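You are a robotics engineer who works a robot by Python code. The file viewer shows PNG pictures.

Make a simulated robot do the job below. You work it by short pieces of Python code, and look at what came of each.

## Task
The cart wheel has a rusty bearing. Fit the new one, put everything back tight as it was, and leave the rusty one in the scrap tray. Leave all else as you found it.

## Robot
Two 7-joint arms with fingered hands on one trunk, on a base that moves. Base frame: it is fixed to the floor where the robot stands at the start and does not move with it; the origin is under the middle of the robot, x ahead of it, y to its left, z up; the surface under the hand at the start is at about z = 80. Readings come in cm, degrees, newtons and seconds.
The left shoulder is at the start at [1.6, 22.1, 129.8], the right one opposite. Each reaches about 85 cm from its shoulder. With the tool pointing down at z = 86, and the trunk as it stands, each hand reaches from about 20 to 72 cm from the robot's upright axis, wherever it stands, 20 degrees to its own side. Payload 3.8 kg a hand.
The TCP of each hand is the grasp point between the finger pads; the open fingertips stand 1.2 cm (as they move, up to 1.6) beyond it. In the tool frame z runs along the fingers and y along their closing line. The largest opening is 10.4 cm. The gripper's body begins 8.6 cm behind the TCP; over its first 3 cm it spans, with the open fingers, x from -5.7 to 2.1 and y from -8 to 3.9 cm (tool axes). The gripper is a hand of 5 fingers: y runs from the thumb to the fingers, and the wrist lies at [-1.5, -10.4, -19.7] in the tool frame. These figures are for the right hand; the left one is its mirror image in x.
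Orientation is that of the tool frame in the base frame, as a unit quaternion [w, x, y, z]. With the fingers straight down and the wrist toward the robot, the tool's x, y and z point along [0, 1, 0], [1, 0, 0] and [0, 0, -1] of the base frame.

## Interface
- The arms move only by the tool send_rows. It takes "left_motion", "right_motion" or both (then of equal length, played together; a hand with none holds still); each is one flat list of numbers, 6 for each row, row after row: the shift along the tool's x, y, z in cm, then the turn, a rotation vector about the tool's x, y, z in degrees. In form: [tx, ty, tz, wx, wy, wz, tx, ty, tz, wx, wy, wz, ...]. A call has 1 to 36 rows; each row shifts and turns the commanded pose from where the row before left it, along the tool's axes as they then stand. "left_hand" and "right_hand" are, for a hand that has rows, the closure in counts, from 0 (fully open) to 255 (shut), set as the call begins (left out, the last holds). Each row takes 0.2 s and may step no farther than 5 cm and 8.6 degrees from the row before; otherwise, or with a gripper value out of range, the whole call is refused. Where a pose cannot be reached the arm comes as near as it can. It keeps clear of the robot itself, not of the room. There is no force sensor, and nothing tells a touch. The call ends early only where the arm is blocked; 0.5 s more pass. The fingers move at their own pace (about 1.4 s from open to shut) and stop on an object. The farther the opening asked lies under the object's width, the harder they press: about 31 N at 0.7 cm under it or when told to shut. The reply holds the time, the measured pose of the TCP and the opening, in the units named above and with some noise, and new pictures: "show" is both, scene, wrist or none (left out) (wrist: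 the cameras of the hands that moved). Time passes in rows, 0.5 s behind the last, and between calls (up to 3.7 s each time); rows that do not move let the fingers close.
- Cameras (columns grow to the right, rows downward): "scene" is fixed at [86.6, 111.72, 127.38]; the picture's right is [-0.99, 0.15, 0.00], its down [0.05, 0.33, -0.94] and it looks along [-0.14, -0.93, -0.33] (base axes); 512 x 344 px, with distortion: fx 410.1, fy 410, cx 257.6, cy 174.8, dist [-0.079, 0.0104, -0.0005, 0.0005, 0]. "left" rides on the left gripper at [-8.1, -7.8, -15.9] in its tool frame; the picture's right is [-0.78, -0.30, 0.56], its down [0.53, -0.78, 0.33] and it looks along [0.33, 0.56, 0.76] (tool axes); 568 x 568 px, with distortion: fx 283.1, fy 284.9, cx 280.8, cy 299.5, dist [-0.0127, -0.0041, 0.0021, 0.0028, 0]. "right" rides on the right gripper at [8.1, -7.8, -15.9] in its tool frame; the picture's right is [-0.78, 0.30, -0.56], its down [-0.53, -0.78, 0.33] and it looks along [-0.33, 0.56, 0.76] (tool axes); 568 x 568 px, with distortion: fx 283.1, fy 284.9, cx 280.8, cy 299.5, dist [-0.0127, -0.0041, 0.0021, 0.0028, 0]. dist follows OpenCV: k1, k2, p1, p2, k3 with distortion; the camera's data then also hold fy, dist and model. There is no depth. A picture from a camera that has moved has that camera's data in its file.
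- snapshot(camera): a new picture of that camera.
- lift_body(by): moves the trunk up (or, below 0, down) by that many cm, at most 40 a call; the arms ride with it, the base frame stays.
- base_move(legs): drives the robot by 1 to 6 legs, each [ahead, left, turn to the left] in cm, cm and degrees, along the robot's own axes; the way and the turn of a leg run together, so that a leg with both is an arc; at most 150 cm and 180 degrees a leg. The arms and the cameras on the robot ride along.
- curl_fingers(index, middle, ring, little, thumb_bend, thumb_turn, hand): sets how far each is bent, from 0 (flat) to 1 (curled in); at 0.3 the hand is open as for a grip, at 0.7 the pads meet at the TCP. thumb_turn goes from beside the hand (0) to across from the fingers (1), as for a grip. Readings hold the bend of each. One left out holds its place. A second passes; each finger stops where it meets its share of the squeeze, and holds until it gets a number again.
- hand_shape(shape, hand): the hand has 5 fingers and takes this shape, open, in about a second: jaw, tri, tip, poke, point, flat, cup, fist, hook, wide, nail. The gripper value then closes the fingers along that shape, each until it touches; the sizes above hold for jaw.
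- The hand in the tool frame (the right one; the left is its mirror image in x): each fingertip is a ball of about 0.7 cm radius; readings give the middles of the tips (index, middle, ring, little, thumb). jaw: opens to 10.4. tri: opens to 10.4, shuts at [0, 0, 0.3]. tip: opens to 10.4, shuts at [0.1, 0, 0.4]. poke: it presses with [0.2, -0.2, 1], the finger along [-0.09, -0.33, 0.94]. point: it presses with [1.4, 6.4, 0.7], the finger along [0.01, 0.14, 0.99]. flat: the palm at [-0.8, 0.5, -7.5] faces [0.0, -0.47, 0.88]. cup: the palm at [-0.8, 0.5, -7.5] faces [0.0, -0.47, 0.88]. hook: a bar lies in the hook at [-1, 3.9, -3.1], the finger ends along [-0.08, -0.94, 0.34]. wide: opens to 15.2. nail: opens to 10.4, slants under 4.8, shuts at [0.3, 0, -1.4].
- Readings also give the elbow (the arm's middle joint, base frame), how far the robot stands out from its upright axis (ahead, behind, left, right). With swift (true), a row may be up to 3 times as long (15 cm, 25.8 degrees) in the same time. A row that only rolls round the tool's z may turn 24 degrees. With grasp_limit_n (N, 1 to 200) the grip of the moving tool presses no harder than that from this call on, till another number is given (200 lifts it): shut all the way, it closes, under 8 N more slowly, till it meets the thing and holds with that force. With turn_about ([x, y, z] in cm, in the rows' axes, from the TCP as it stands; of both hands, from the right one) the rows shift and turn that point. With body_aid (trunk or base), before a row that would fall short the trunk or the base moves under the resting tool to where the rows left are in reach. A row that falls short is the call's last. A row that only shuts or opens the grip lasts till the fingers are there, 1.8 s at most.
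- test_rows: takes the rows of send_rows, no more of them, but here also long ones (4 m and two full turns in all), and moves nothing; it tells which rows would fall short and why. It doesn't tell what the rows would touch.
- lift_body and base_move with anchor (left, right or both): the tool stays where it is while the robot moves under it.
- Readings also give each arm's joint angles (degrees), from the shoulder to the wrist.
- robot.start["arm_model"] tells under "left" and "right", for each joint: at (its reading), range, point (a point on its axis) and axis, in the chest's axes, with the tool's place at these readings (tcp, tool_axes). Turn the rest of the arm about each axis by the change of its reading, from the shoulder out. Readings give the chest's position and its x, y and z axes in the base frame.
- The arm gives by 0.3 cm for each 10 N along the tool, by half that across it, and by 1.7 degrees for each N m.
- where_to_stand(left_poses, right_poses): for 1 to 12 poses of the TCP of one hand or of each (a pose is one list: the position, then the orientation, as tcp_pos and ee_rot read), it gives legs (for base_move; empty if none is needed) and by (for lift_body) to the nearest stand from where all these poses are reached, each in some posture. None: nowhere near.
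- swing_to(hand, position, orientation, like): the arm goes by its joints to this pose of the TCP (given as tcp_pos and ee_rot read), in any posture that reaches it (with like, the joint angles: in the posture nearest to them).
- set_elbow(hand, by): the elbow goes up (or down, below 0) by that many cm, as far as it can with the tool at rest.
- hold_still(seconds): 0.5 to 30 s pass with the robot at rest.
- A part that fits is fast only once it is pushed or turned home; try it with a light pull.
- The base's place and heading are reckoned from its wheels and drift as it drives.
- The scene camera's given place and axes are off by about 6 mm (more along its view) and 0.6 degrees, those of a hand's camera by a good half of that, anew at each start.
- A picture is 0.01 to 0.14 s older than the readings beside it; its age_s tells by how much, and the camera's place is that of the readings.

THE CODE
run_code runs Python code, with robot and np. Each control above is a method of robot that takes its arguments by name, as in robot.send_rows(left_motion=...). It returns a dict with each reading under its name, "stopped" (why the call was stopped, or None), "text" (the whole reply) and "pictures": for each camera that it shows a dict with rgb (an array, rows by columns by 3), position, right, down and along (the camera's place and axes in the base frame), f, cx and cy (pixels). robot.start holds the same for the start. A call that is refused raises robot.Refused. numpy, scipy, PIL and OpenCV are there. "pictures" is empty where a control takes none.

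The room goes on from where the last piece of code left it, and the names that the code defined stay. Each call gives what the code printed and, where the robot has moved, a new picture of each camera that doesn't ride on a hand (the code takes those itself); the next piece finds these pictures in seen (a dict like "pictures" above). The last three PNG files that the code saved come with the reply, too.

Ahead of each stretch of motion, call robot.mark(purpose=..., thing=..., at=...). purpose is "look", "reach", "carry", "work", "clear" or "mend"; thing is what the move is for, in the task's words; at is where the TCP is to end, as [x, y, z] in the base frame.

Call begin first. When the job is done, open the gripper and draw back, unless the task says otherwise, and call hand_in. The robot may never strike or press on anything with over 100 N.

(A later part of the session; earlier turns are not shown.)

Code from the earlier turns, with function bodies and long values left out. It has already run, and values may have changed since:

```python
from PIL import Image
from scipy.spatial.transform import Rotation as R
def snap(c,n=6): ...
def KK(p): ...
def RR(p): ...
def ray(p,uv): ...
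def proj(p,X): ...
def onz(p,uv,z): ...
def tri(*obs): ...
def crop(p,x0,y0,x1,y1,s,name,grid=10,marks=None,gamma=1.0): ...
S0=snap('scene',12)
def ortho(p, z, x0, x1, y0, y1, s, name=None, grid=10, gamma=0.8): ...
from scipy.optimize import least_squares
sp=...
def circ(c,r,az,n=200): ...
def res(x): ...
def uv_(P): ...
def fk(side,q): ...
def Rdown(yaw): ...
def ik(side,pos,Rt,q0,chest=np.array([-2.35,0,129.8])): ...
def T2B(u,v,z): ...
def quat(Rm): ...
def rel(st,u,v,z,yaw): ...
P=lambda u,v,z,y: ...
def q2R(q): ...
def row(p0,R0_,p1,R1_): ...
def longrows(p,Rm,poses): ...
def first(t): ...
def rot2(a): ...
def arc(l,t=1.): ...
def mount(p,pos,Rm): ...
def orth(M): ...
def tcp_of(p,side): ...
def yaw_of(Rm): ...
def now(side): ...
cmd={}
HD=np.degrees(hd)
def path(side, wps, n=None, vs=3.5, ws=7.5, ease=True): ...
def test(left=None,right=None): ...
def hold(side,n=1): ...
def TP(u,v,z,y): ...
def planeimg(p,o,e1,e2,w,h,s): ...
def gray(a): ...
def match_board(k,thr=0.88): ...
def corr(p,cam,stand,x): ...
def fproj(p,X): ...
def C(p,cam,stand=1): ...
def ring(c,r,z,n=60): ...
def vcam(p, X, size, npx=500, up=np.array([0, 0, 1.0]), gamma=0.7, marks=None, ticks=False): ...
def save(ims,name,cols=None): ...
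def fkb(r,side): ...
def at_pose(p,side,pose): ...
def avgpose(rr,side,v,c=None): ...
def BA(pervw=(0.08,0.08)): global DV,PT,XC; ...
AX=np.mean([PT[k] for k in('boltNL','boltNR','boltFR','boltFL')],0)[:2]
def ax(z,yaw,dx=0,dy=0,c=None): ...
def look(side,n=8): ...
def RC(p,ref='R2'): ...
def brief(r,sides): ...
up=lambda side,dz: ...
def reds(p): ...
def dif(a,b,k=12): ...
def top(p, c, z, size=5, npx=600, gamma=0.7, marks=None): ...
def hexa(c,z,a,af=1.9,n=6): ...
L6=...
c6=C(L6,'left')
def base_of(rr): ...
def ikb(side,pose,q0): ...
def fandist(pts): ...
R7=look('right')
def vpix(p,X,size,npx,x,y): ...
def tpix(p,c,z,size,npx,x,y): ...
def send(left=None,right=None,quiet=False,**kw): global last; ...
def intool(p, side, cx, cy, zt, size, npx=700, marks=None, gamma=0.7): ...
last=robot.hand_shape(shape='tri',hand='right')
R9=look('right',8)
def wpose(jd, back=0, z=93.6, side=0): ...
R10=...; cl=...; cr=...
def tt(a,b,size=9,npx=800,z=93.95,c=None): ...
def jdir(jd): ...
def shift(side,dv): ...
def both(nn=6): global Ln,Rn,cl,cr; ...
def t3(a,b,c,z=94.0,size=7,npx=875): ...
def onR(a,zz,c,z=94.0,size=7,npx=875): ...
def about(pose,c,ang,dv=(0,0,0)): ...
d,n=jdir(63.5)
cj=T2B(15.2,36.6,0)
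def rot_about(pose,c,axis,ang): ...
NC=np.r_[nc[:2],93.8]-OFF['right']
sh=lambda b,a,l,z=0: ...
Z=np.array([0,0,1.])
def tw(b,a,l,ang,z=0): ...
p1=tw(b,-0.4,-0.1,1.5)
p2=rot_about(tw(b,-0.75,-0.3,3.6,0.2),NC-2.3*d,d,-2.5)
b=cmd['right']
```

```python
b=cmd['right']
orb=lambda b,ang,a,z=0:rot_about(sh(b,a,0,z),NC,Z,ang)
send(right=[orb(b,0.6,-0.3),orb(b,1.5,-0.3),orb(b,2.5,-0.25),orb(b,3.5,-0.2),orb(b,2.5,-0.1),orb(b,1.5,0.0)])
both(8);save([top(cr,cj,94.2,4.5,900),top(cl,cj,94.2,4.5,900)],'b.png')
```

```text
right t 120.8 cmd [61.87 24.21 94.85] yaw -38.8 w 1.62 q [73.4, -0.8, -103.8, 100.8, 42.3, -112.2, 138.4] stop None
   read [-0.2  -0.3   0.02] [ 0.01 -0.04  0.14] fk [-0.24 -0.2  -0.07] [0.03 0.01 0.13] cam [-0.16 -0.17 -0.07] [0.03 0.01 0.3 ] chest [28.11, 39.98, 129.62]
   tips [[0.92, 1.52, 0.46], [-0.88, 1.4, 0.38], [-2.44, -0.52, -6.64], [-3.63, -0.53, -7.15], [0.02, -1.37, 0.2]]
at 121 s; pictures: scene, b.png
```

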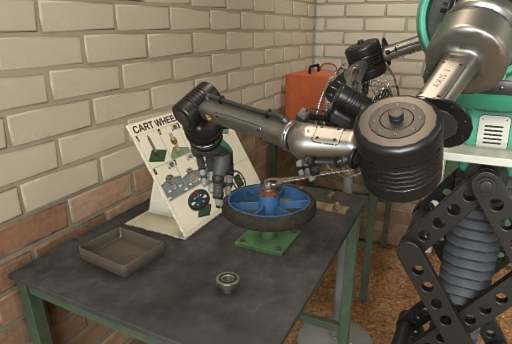

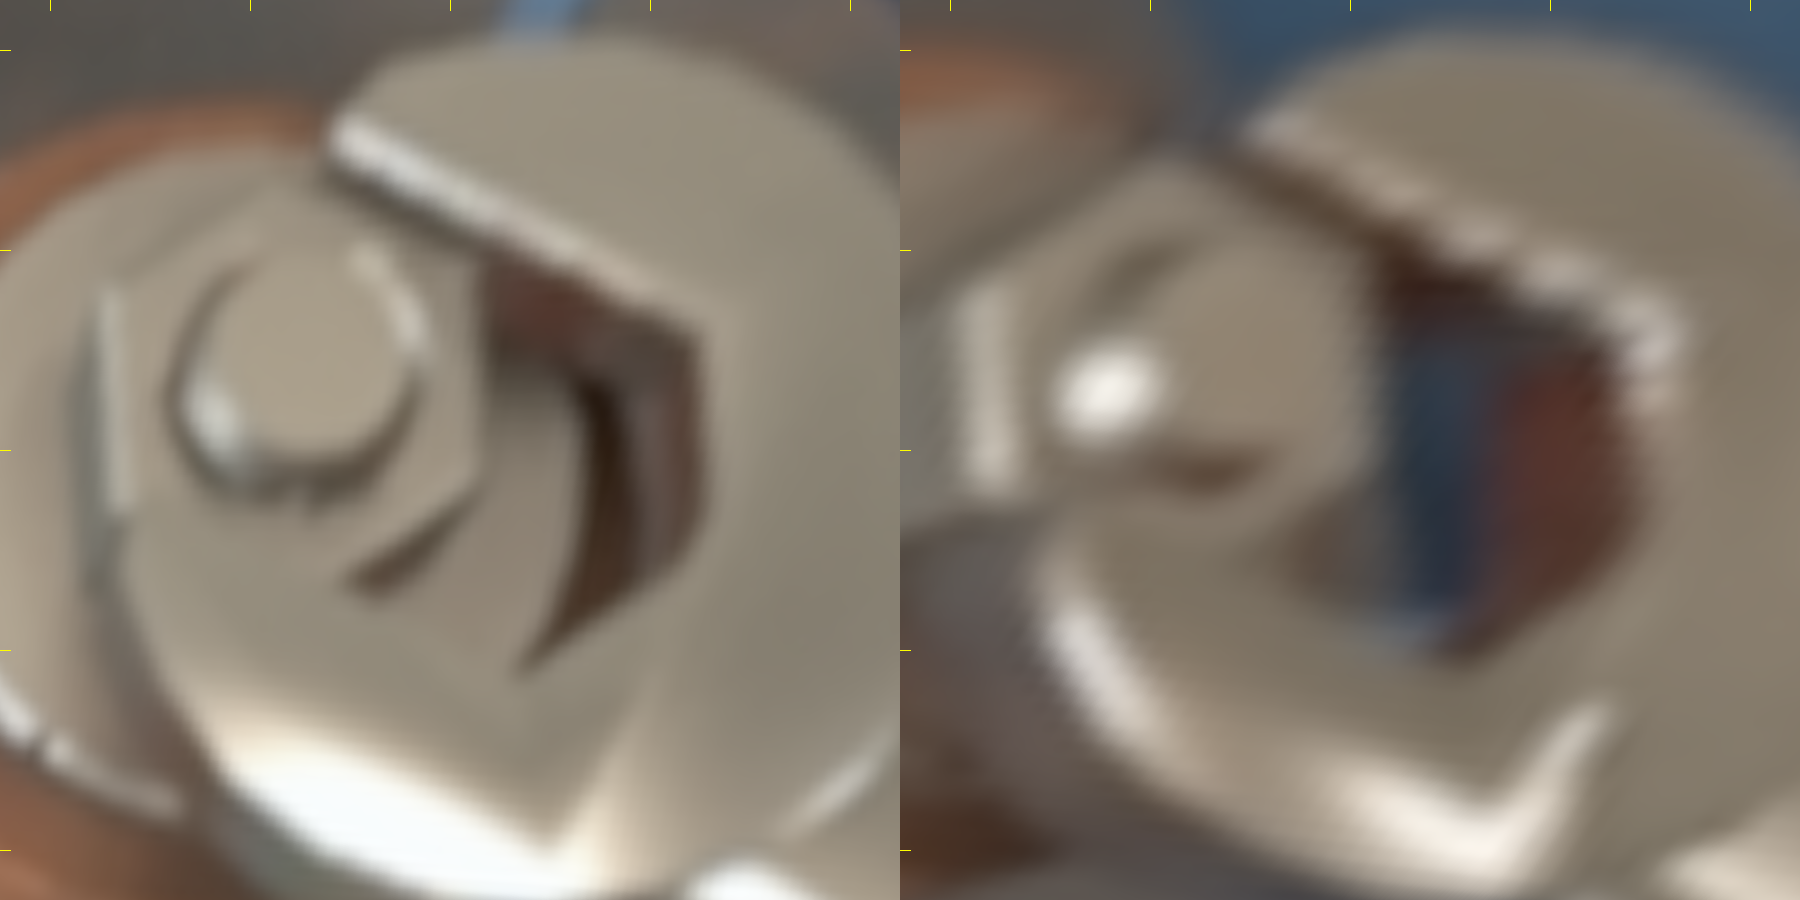

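```python
b=cmd['right']
send(right=[orb(b,0.3,0.25,-0.1),orb(b,0.6,0.5,-0.2),orb(b,0.3,0.75,-0.3),orb(b,0,0.95,-0.38),orb(b,0.3,1.12,-0.42)])
both(8);cj=T2B(15.4,37,0);save([top(cr,cj,94.1,5.5,880),top(cl,cj,94.1,5.5,880)],'b.png')
```

```text
right t 122.3 cmd [62.86 24.71 94.43] yaw -38.5 w 1.62 q [69.4, -1.7, -100.7, 97.9, 37.5, -113.8, 134.2] stop None
   read [-0.22 -0.32  0.08] [-0.12  0.06 -0.05] fk [-0.33 -0.32  0.14] [-0.12  0.11 -0.  ] cam [-0.21 -0.32 -0.  ] [0.03 0.15 0.06] chest [28.0, 39.94, 129.54]
   tips [[0.92, 1.52, 0.46], [-1.0, 1.44, 0.36], [-2.44, -0.52, -6.64], [-3.63, -0.53, -7.15], [-0.04, -1.4, 0.21]]
at 122 s; pictures: scene, b.png
```

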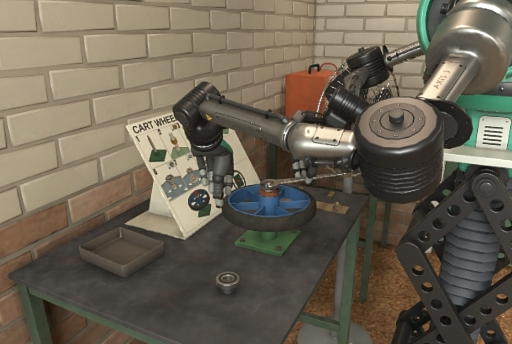

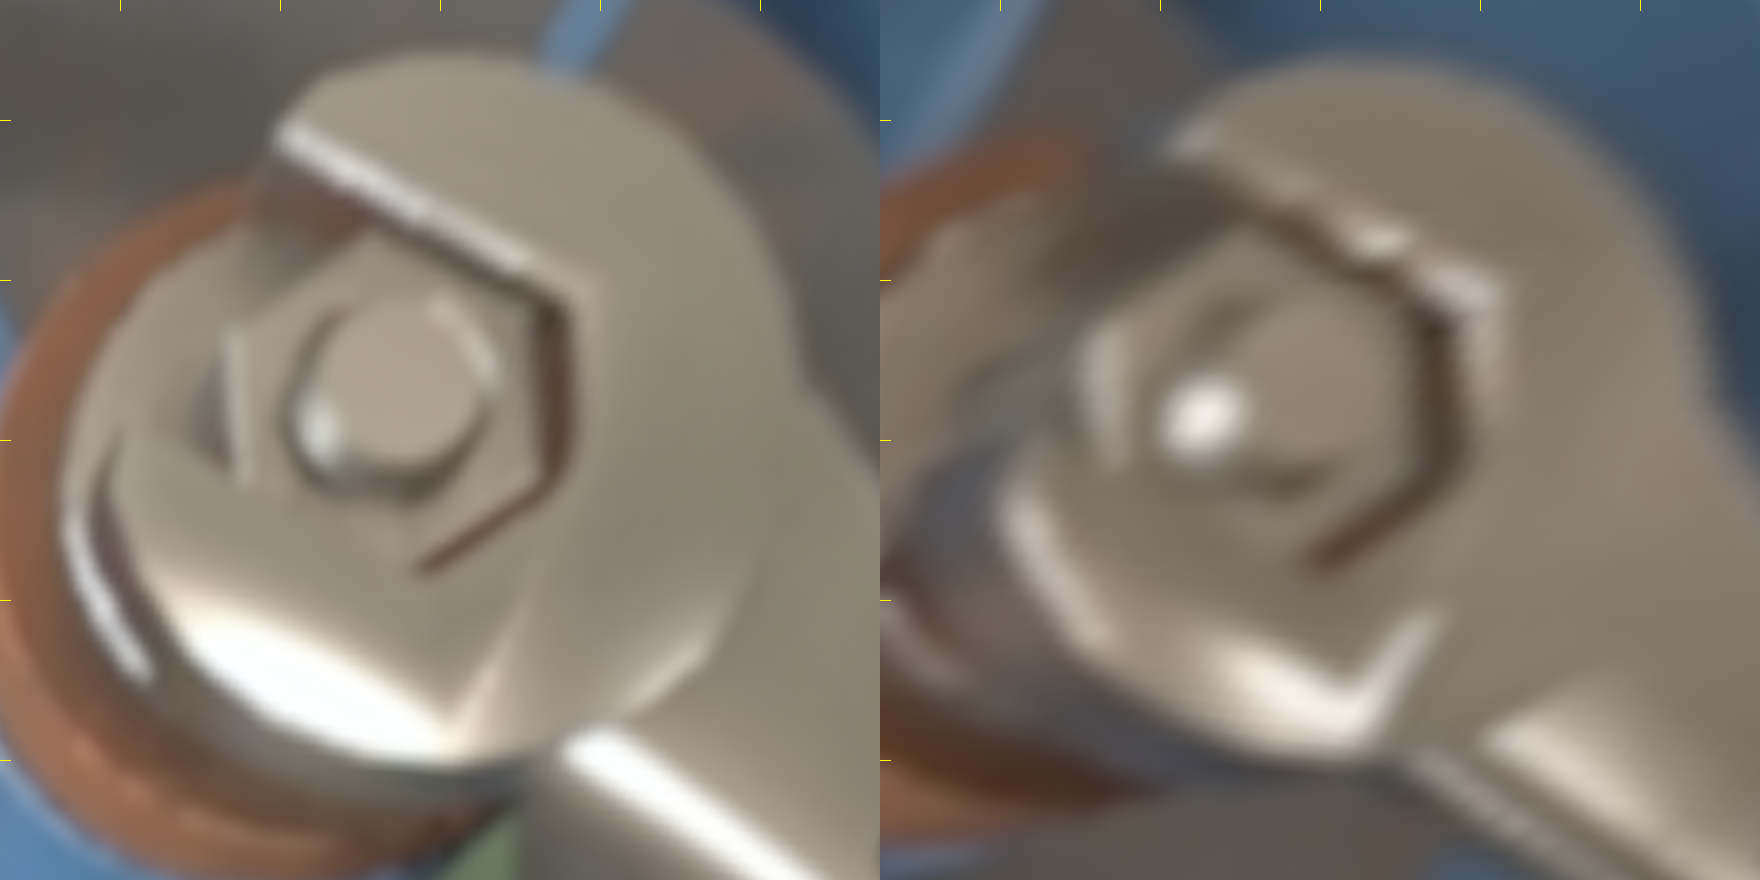

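```python
seatpose=cmd['right'];b=seatpose
robot.mark(purpose='work',thing='nut',at=list(orb(b,60,0)[0]))
ims=[]
def defl(side='right'):
    c,Rc=cmd[side];p,Rm=now(side);pf,Rf=fkb(last,side);e=(np.array(last[side+'_tcp_pos'])+pf+p)/3-c
    ea=np.degrees(R.from_matrix(orth(Rm+Rf+q2R(last[side+'_ee_rot']))@Rc.T).as_rotvec());return (Rc.T@e).round(2),(Rc.T@ea).round(2)
print(defl())
for a in(2.5,5,7.5):
    send(right=[orb(b,a-1.2,0.05,-0.1),orb(b,a,0.05,-0.1)],quiet=True);print(a,defl(),last['right_fingertips'][:2],last['right_fingertips'][4])
    both(3);ims+=[top(cr,cj,94.1,5.5,550),intool(Rn,'right',4.5,0,-0.15,13,550)]
save(ims[::2]+ims[1::2],'a.png',3)
```

```text
(array([-0.34,  0.24, -0.06]), array([-0.04, -0.12, -0.01]))
2.5 (array([-0.35, -0.03, -0.04]), array([-0.16, -0.03, -0.07])) [[0.92, 1.52, 0.46], [-1.0, 1.44, 0.36]] [-0.04, -1.4, 0.21]
5 (array([-0.36, -0.11, -0.05]), array([ 0.07, -0.34,  0.11])) [[0.92, 1.52, 0.46], [-0.94, 1.43, 0.42]] [0.11, -1.53, 0.19]
7.5 (array([-0.36, -0.13,  0.04]), array([ 0.02, -0.25,  0.04])) [[0.92, 1.52, 0.46], [-0.86, 1.39, 0.34]] [0.07, -1.52, 0.2]
at 125 s; pictures: scene, a.png
```

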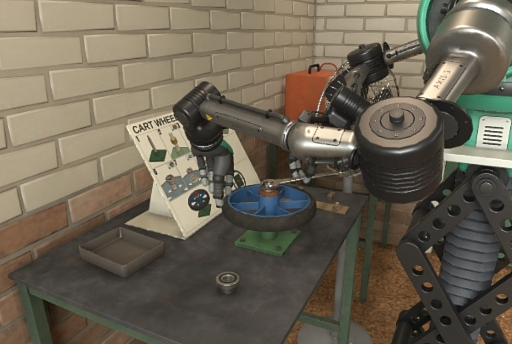

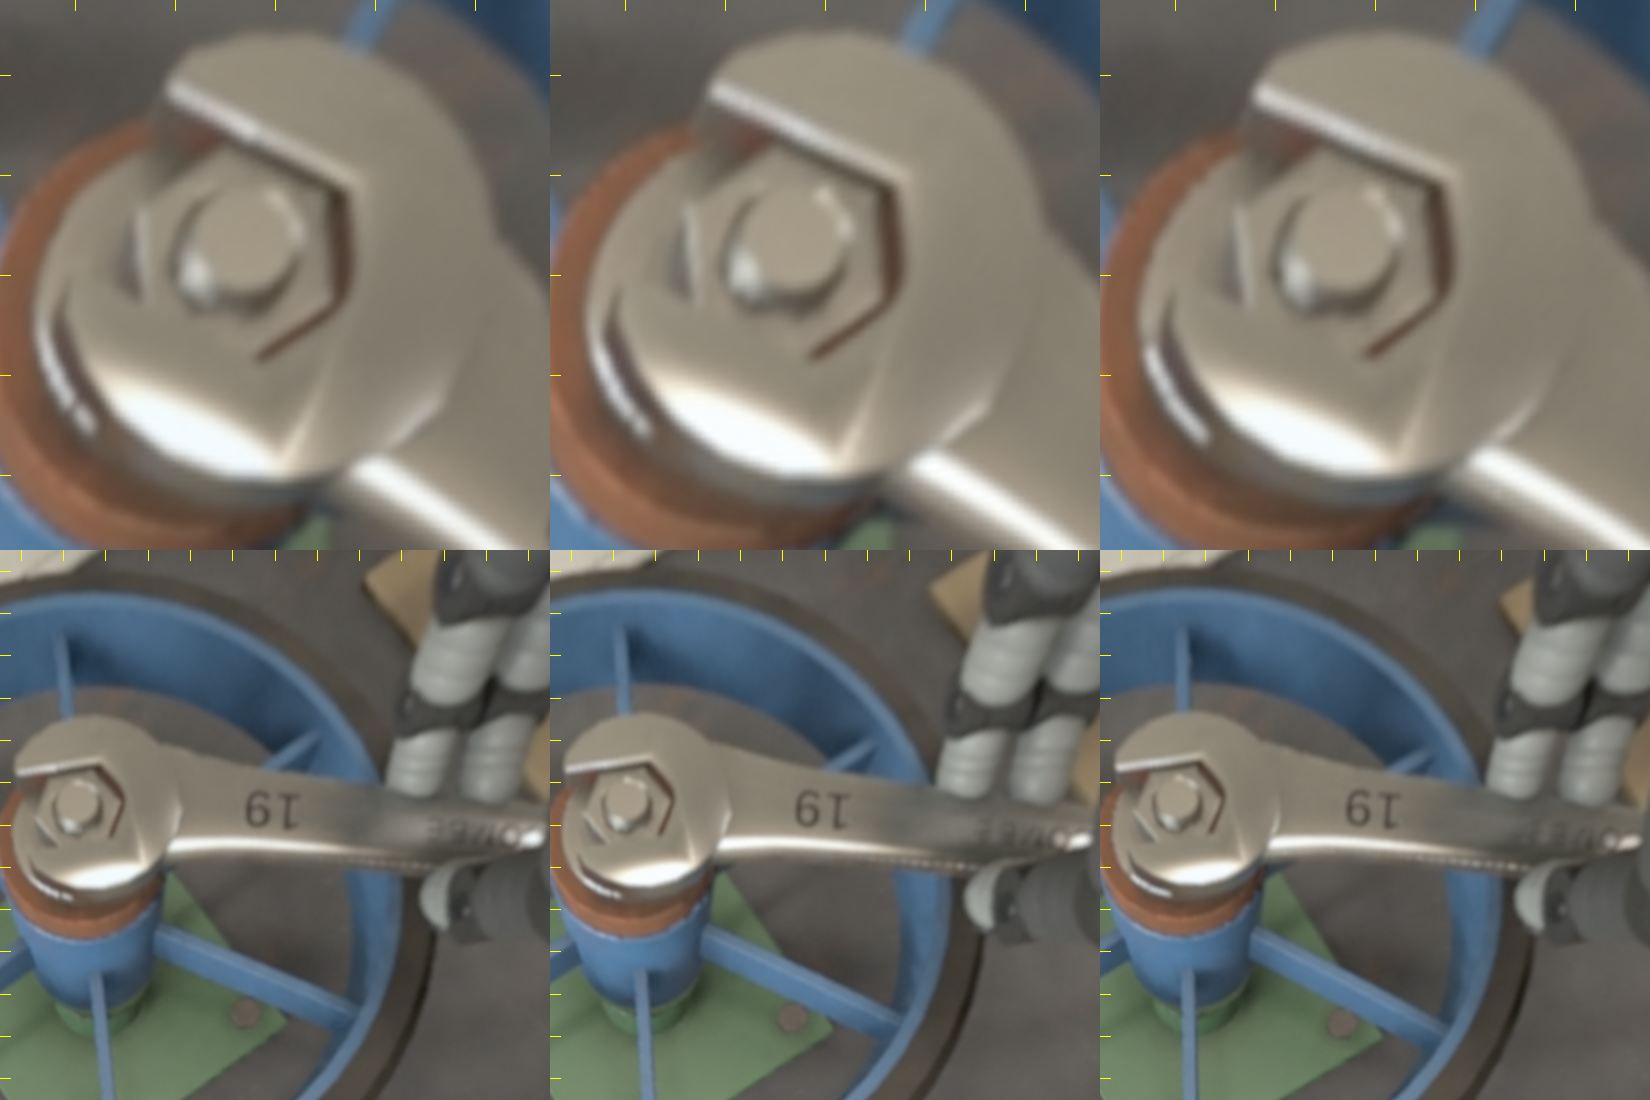

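```python
ims=[];a0=7.5;TORQ=[]
for a in(15,30,50,75):
    k=int(np.ceil((a-a0)/4));send(right=[orb(b,x,0.05,-0.1) for x in np.linspace(a0,a,k+1)[1:]],quiet=True);a0=a
    print(a,defl(),last['right_fingertips'][:2],last['right_fingertips'][4],last['right_grip_width'],uv_(np.array(last['right_elbow'])).round(0));TORQ.append((a,defl()))
    both(3);ims+=[top(cr,cj,94.1,5.5,450),intool(Rn,'right',4.5,0,-0.15,13,450)]
    if last['stopped']:break
save(ims[::2]+ims[1::2],'a.png',len(ims)//2)
```

```text
15 (array([-0.39, -0.1 , -0.03]), array([-0.02, -0.08,  0.01])) [[0.92, 1.52, 0.46], [-0.95, 1.39, 0.38]] [0.07, -1.52, 0.2] 1.61 [[  3.   0. 120.]]
30 (array([-0.34, -0.1 ,  0.01]), array([-0.13, -0.24,  0.22])) [[0.92, 1.52, 0.46], [-0.95, 1.39, 0.38]] [0.07, -1.52, 0.2] 1.54 [[  3.  -3. 122.]]
50 (array([-0.32, -0.14, -0.08]), array([ 0.03, -0.27,  0.04])) [[0.71, 1.48, 0.39], [-0.95, 1.39, 0.38]] [0.05, -1.45, 0.2] 1.62 [[  3.  -7. 124.]]
75 (array([-0.22, -0.17, -0.14]), array([-0.11, -0.02,  0.11])) [[0.71, 1.48, 0.39], [-0.95, 1.39, 0.38]] [-0.14, -1.46, 0.23] 1.61 [[  3.  -8. 126.]]
at 130 s; pictures: scene, a.png
```

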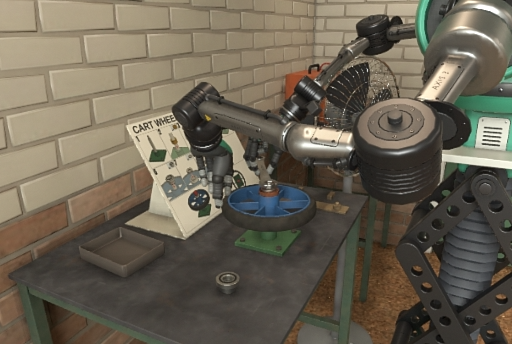

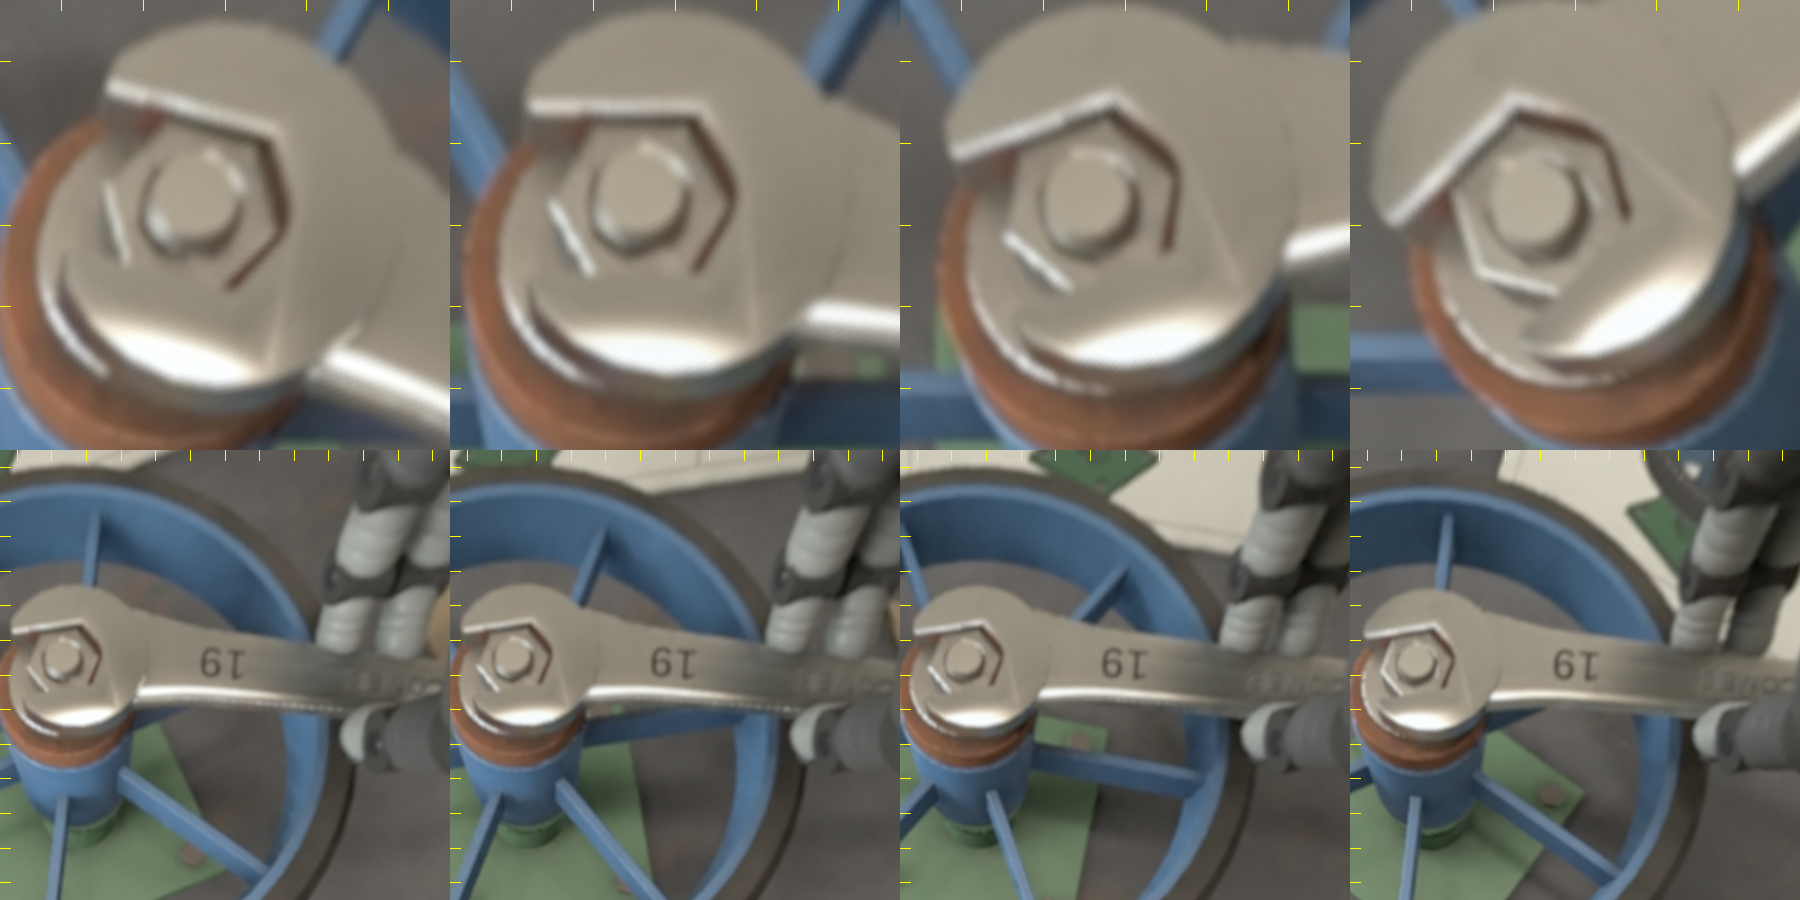

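```python
b2=cmd['right'];d2,n2=jdir(138)
Rw=b2[1];y0=yaw_of(Rw)-HD;print(y0)
def WP(u,v,z,yaw): return (T2B(u,v,z),R.from_euler('z',yaw-y0,degrees=True).as_matrix()@Rw)
robot.mark(purpose='clear',thing='wrench',at=list(b2[0]-2.8*d2+[0,0,0.8]))
send(right=[(b2[0]-a*d2+[0,0,z],Rw) for a,z in((0.3,0),(0.8,0.05),(1.5,0.15),(2.2,0.4),(2.8,0.8))],quiet=True);print(defl())
both(3);ims=[top(cr,cj,94.1,9,550),intool(Rn,'right',4.5,0,-0.15,13,550)]
pR=path('right',[WP(19,21,96,10),WP(15.5,12,92,-40),WP(15.4,6.5,87,-72),WP(15.4,5.55,83.2,-82)],vs=2.8,ws=6.5)
t=test(None,pR);print(len(pR),t)
q=np.array(last['right_joint angles'])
for ps in pR[::3]+[pR[-1]]:
    q,pts=ikb('right',ps,q);print(q.round(),uv_(pts[3]).round(0),fandist(pts))
save(ims,'a.png')
```

```text
36.45530052091526
(array([ 0.01, -0.21, -0.18]), array([-0.12,  0.18, -0.13]))
20 every row is in reach
[  89.   24. -112.   99.   44.  -41.   66.] [[  2.  -9. 127.]] (np.float64(12.4), np.float64(12.4))
[  88.   31. -111.  112.   34.  -58.   86.] [[  1. -13. 126.]] (np.float64(11.2), np.float64(11.2))
[  85.   33. -110.  117.   31.  -74.  102.] [[  0. -13. 125.]] (np.float64(10.5), np.float64(10.5))
[  81.   32. -109.  117.   31.  -88.  117.] [[ -0. -13. 124.]] (np.float64(9.7), np.float64(9.7))
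[  76.   31. -107.  113.   34.  -98.  130.] [[ -0. -12. 121.]] (np.float64(9.3), np.float64(9.3))
[  71.   30. -104.  105.   38. -104.  141.] [[ -1. -12. 119.]] (np.float64(8.4), np.float64(8.4))
[  64.   27. -102.   92.   42. -105.  151.] [[ -1. -10. 116.]] (np.float64(8.3), np.float64(8.3))
[  63.   26. -101.   89.   43. -104.  153.] [[ -1. -10. 116.]] (np.float64(8.5), np.float64(8.5))
at 132 s; pictures: scene, a.png
```

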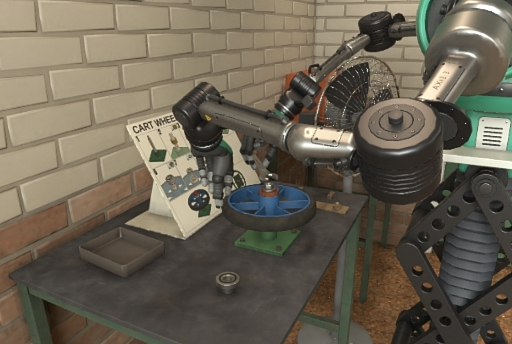

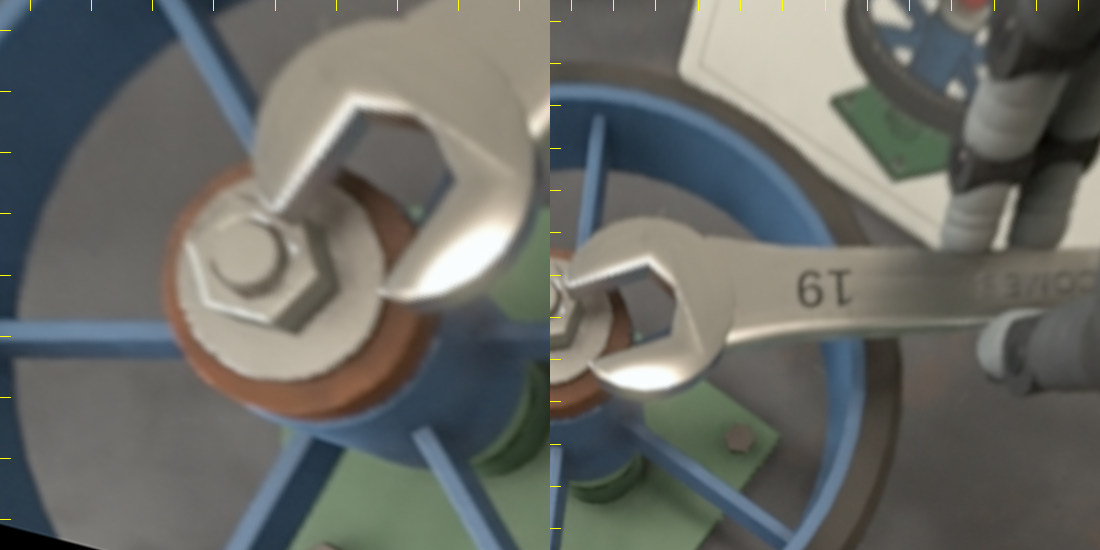

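```python
c10=C(R10,'right');c7=C(R7,'right')
hub,e=tri((DV['S'],(369,120)),(c10,(534,285.5)));print(hub,e,uv_(hub))
pts={'S':(DV['S'],sp),'L6':(c6,[(5,157),(60,191),(120,217),(180,236),(215,239),(250,229),(275,208)]),'R7':(c7,[(490,3),(450,42),(400,88),(350,140),(320,180),(303,210)]),'R10':(c10,[(560,165),(510,178),(460,198),(420,228),(402,255)])}
def res(x):
    C_=circ(x[:3],x[3],x[4],1500);o_=[]
    for p,ps in pts.values():
        for uv in ps:
            d_=ray(p,uv);V_=C_-p['position'];o_.append(np.min(np.linalg.norm(V_-np.outer(V_@d_,d_),axis=1)))
    return o_
f=least_squares(res,[32.3,-17.8,99.6,20,0.435],diff_step=1e-3);print(f.x,np.round(f.fun,1),uv_(f.x[:3]))
fc=f.x[:3];az=f.x[4];fn=np.array([-np.sin(az),np.cos(az),0]);print('bulge',(hub-fc)@fn)
Sa=snap('scene',6)
Image.fromarray(np.hstack([crop(S0,300,0,430,200,5,None),crop(Sa,300,0,430,200,5,None)])).save('a.png')
CAGE=np.vstack([circ(fc+fn*d_,r_,az,40) for d_,r_ in((0,20.2),(3,19.3),(6,15),(7.5,8),(8,1))])
crop(L6,0,0,320,260,4,'b.png',marks=fproj(c6,CAGE),grid=50)
```

```text
[ 31.08 -13.22  99.16] [array([ 0. , -0.7]), array([-1.7,  0.7])] [[  4.57326348 -18.45161405  99.16      ]]
[ 32.21046073 -17.97313845  98.82402856  20.28029417   0.43737103] [0.1 0.2 0.  0.1 0.1 0.1 0.2 0.2 0.1 0.2 0.4 0.1 0.2 0.2 0.4 0.3 0.2 0.2
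 0.3 0.2 0.  0.  0.1 0.1 0.2 0.1 0.  0.1 0.1 0.2 0.  0.4 0.1 0.5] [[  8.18565249 -21.74112955  98.82402856]]
bulge 4.784534833179333
at 132 s; pictures: a.png, b.png
```

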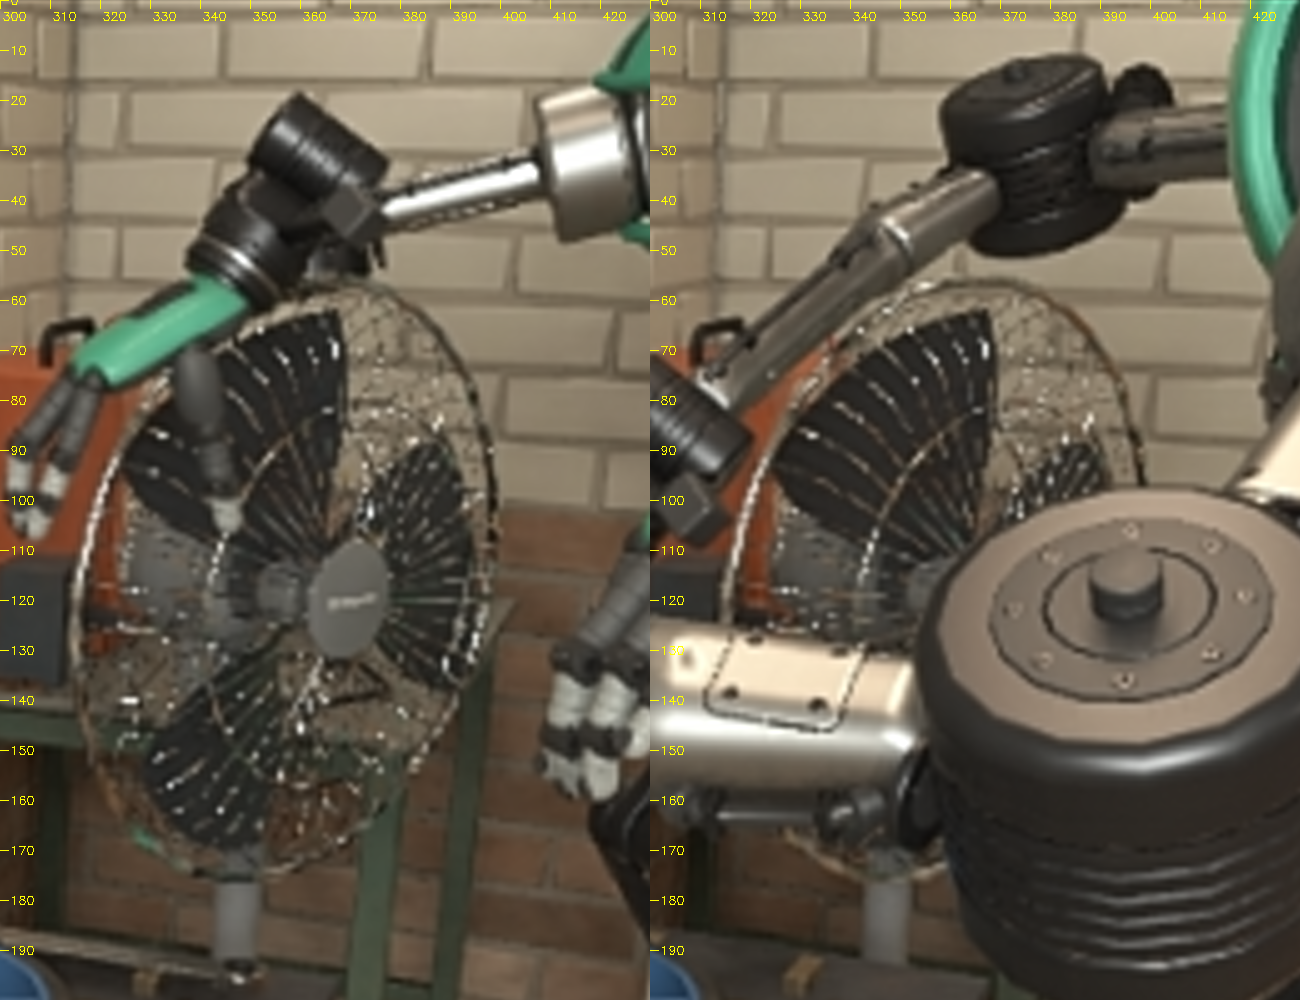

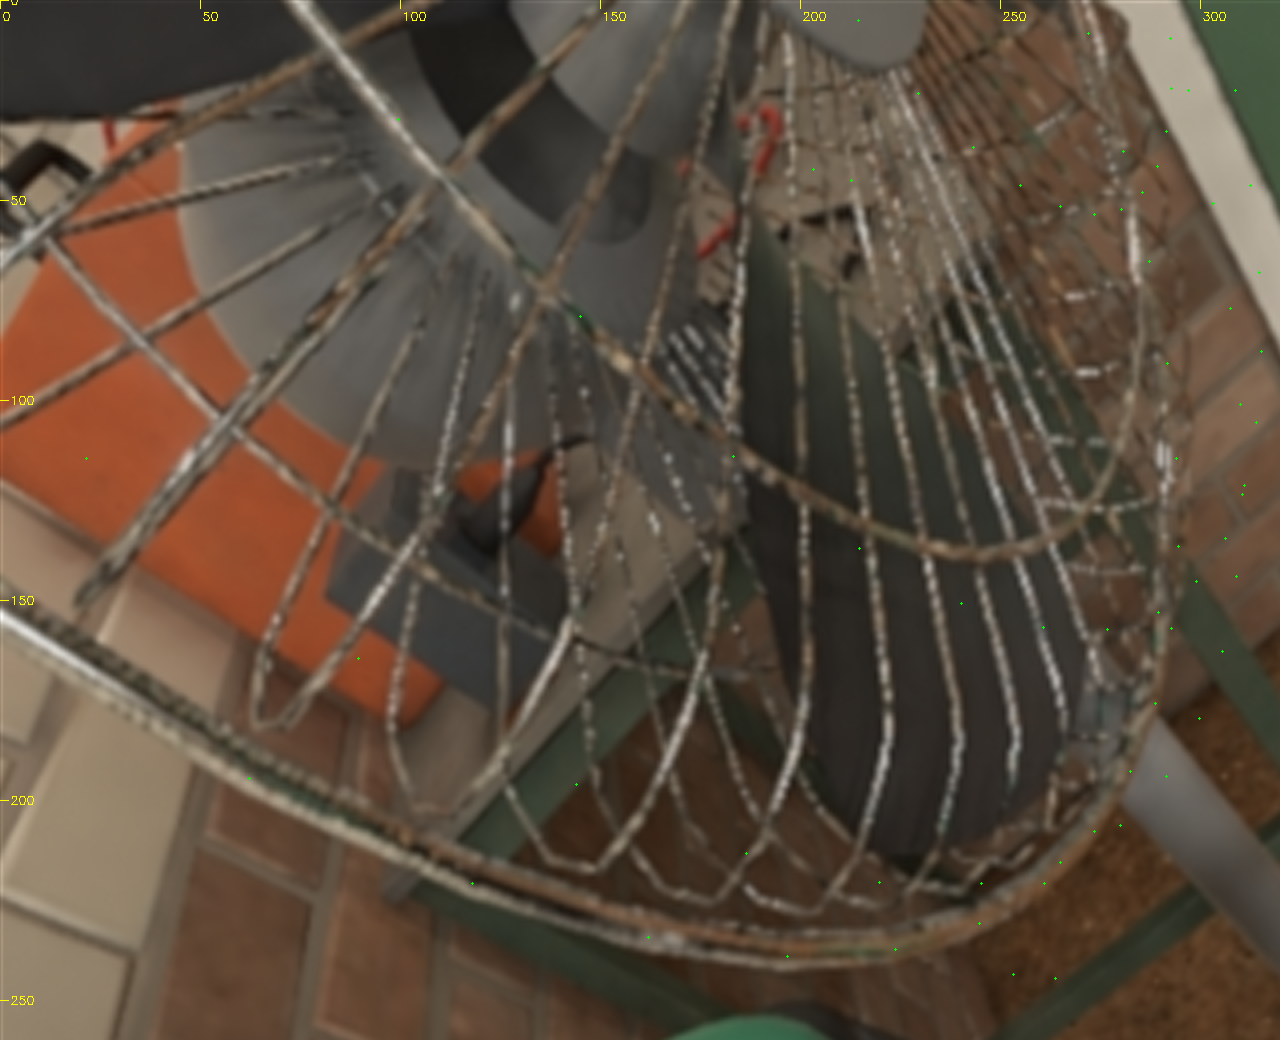

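```python
CAGE=np.vstack([circ(fc+fn*d_,r_,az,40) for d_,r_ in((0,20.3),(2.2,19),(4,12),(4.8,4))])
pR=path('right',[WP(19,21,96,10),WP(15.5,12,92,-42),WP(15.4,6.5,87,-78),WP(15.35,5.6,83.0,-89)],vs=2.8,ws=6.8)
t=test(None,pR);print(len(pR),t)
q=np.array(last['right_joint angles']);mn=99
for ps in pR[::2]+[pR[-1]]:
    q,pts=ikb('right',ps,q);mn=min(mn,fandist(pts)[1])
print(mn)
if t.startswith('every') and mn>10:
    robot.mark(purpose='carry',thing='wrench',at=list(pR[-1][0]))
    send(right=pR);print(uv_(np.array(last['right_elbow'])),fandist(np.array([last['right_elbow']]*6)))
    both(6)
    Image.fromarray(vcam(cl,T2B(14,5.5,82),26,1560,ticks=True)[500:1060]).save('a.png')
    save([top(cr,T2B(19,5,0),83.0,16,800),top(cl,AX,94.1,5,800)],'b.png')
```

```text
20 every row is in reach
10.7
right t 136.1 cmd [53.54  0.58 83.  ] yaw -89.0 w 1.59 q [60.5, 24.3, -97.2, 85.4, 43.4, -106.6, 155.0] stop None
   read [ 0.11 -0.25  0.15] [-0.09  0.02  0.34] fk [-0.1  -0.05  0.12] [-0.07  0.12  0.33] cam [-0.09  0.02 -0.03] [0.07 0.08 0.37] chest [28.07, 40.05, 129.48]
   tips [[0.86, 1.53, 0.43], [-0.85, 1.34, 0.34], [-2.44, -0.52, -6.64], [-3.63, -0.53, -7.15], [0.18, -1.47, 0.21]]
[[ -1.68456237  -9.02954869 114.75      ]] (np.float64(12.1), np.float64(12.1))
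at 136 s; pictures: scene, a.png, b.png
```

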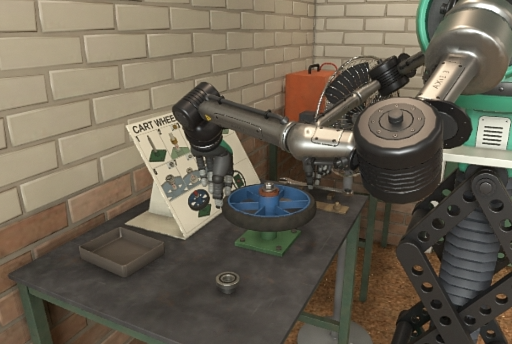

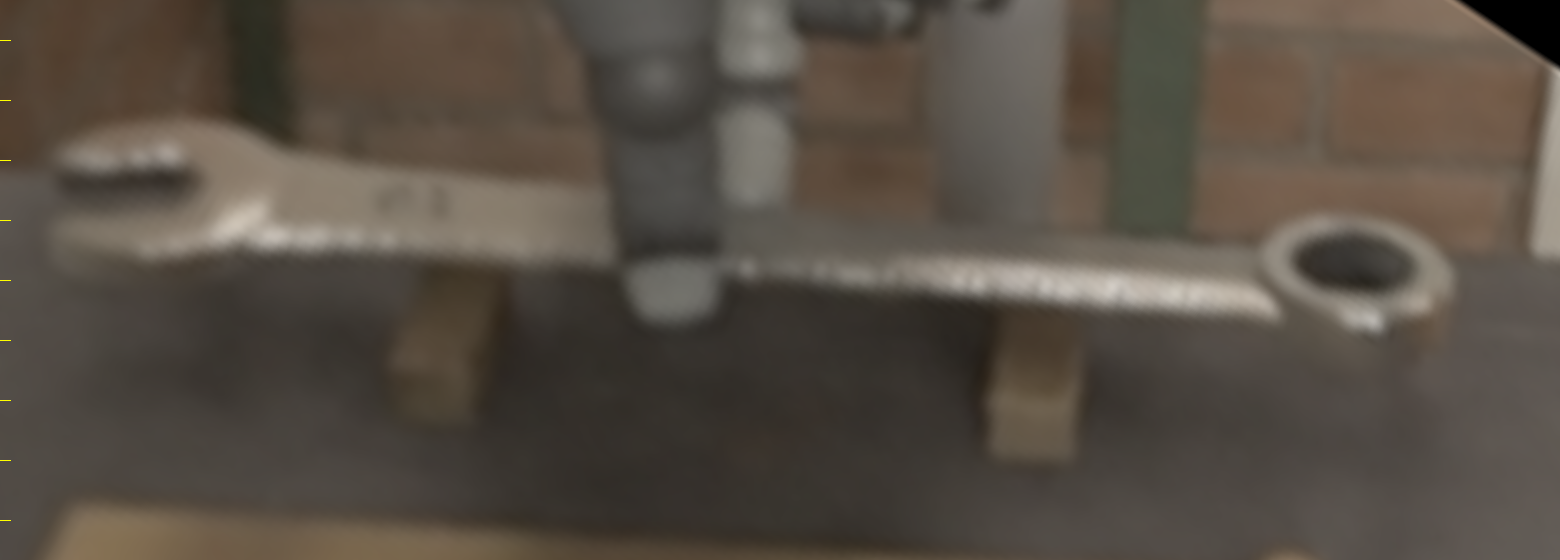

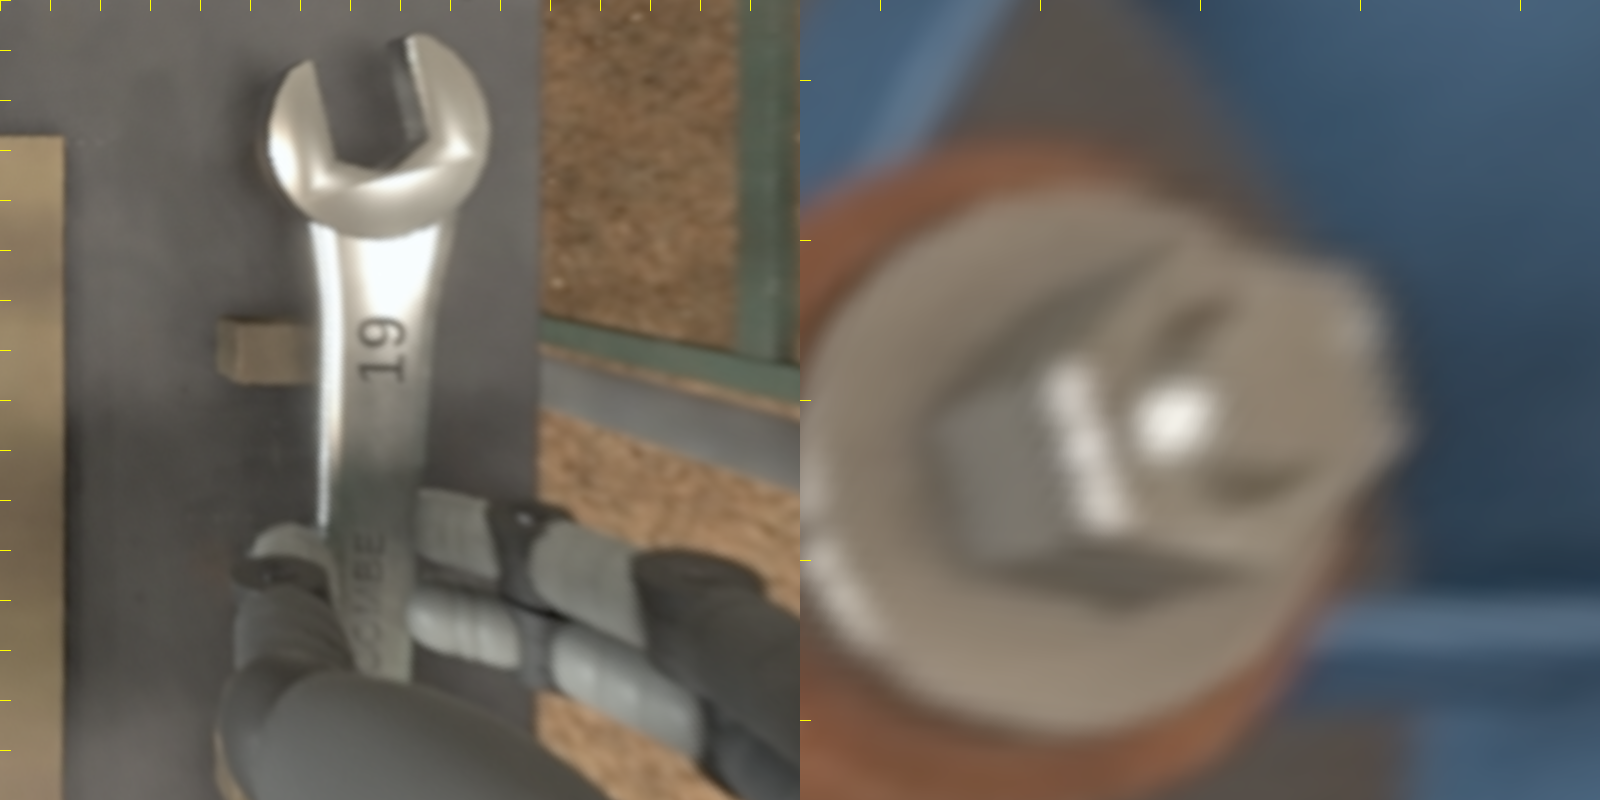

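```python
robot.mark(purpose='carry',thing='wrench',at=list(WP(15.35,5.7,81.72,-87.5)[0]))
send(right=path('right',[WP(15.35,5.7,81.72,-87.5)],n=3),quiet=True)
robot.mark(purpose='clear',thing='wrench',at=list(TP(15.2,7,86,-84)[0]))
send(right=hold('right'),right_hand=165,quiet=True)
AXR=np.array([71.79,26.75])
pR=path('right',[WP(15.3,6,85,-86),TP(15,13,92,-60),TP(15.6,30,98.5,-25),ax(97.5,-15,c=AXR)],vs=3.6)
t=test(None,pR);print(len(pR),t)
print(test(None,pR[2::3]+[ax(94.3,y,c=AXR) for y in range(-15,200,20)]))
if t.startswith('every'):
    robot.mark(purpose='reach',thing='nut',at=list(ax(94.3,-15,c=AXR)[0]))
    send(right=pR,right_hand=170);print(uv_(np.array(last['right_elbow'])))
    both(6)
    Image.fromarray(vcam(cl,T2B(14,5.5,82),26,1560,ticks=True)[500:1060]).save('a.png')
    save([top(cr,AX,94.1,6,800),vcam(cl,np.r_[AX,95],10,800,ticks=True)],'b.png')
```

```text
14 every row is in reach
right hand would fall short: row 14, 15 (row 14: joint 2 at its end (1 is at the shoulder); short by 0.3 cm and 8.0 degrees; the last pose is in reach with the trunk moved by -15.0 cm; with body_aid the robot looks for a place from which the rows are in reach)
right t 142.2 cmd [71.79 26.75 97.5 ] yaw -15.0 w 3.49 q [73.5, -5.7, -94.9, 86.3, 36.6, -95.8, 104.8] stop None
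   read [-0.08 -0.02  0.13] [-0.03 -0.25  0.16] fk [-0.06  0.01  0.17] [-0.02 -0.21  0.22] cam [-0.09  0.13 -0.04] [ 0.02 -0.25  0.32] chest [28.09, 39.97, 129.66]
   tips [[0.91, 2.53, 0.4], [-0.82, 2.41, 0.38], [-2.49, -0.82, -5.51], [-3.59, -0.75, -6.13], [0.01, -2.53, 0.34]]
[[  2.84015669   5.738424   120.53      ]]
at 142 s; pictures: scene, a.png, b.png
```

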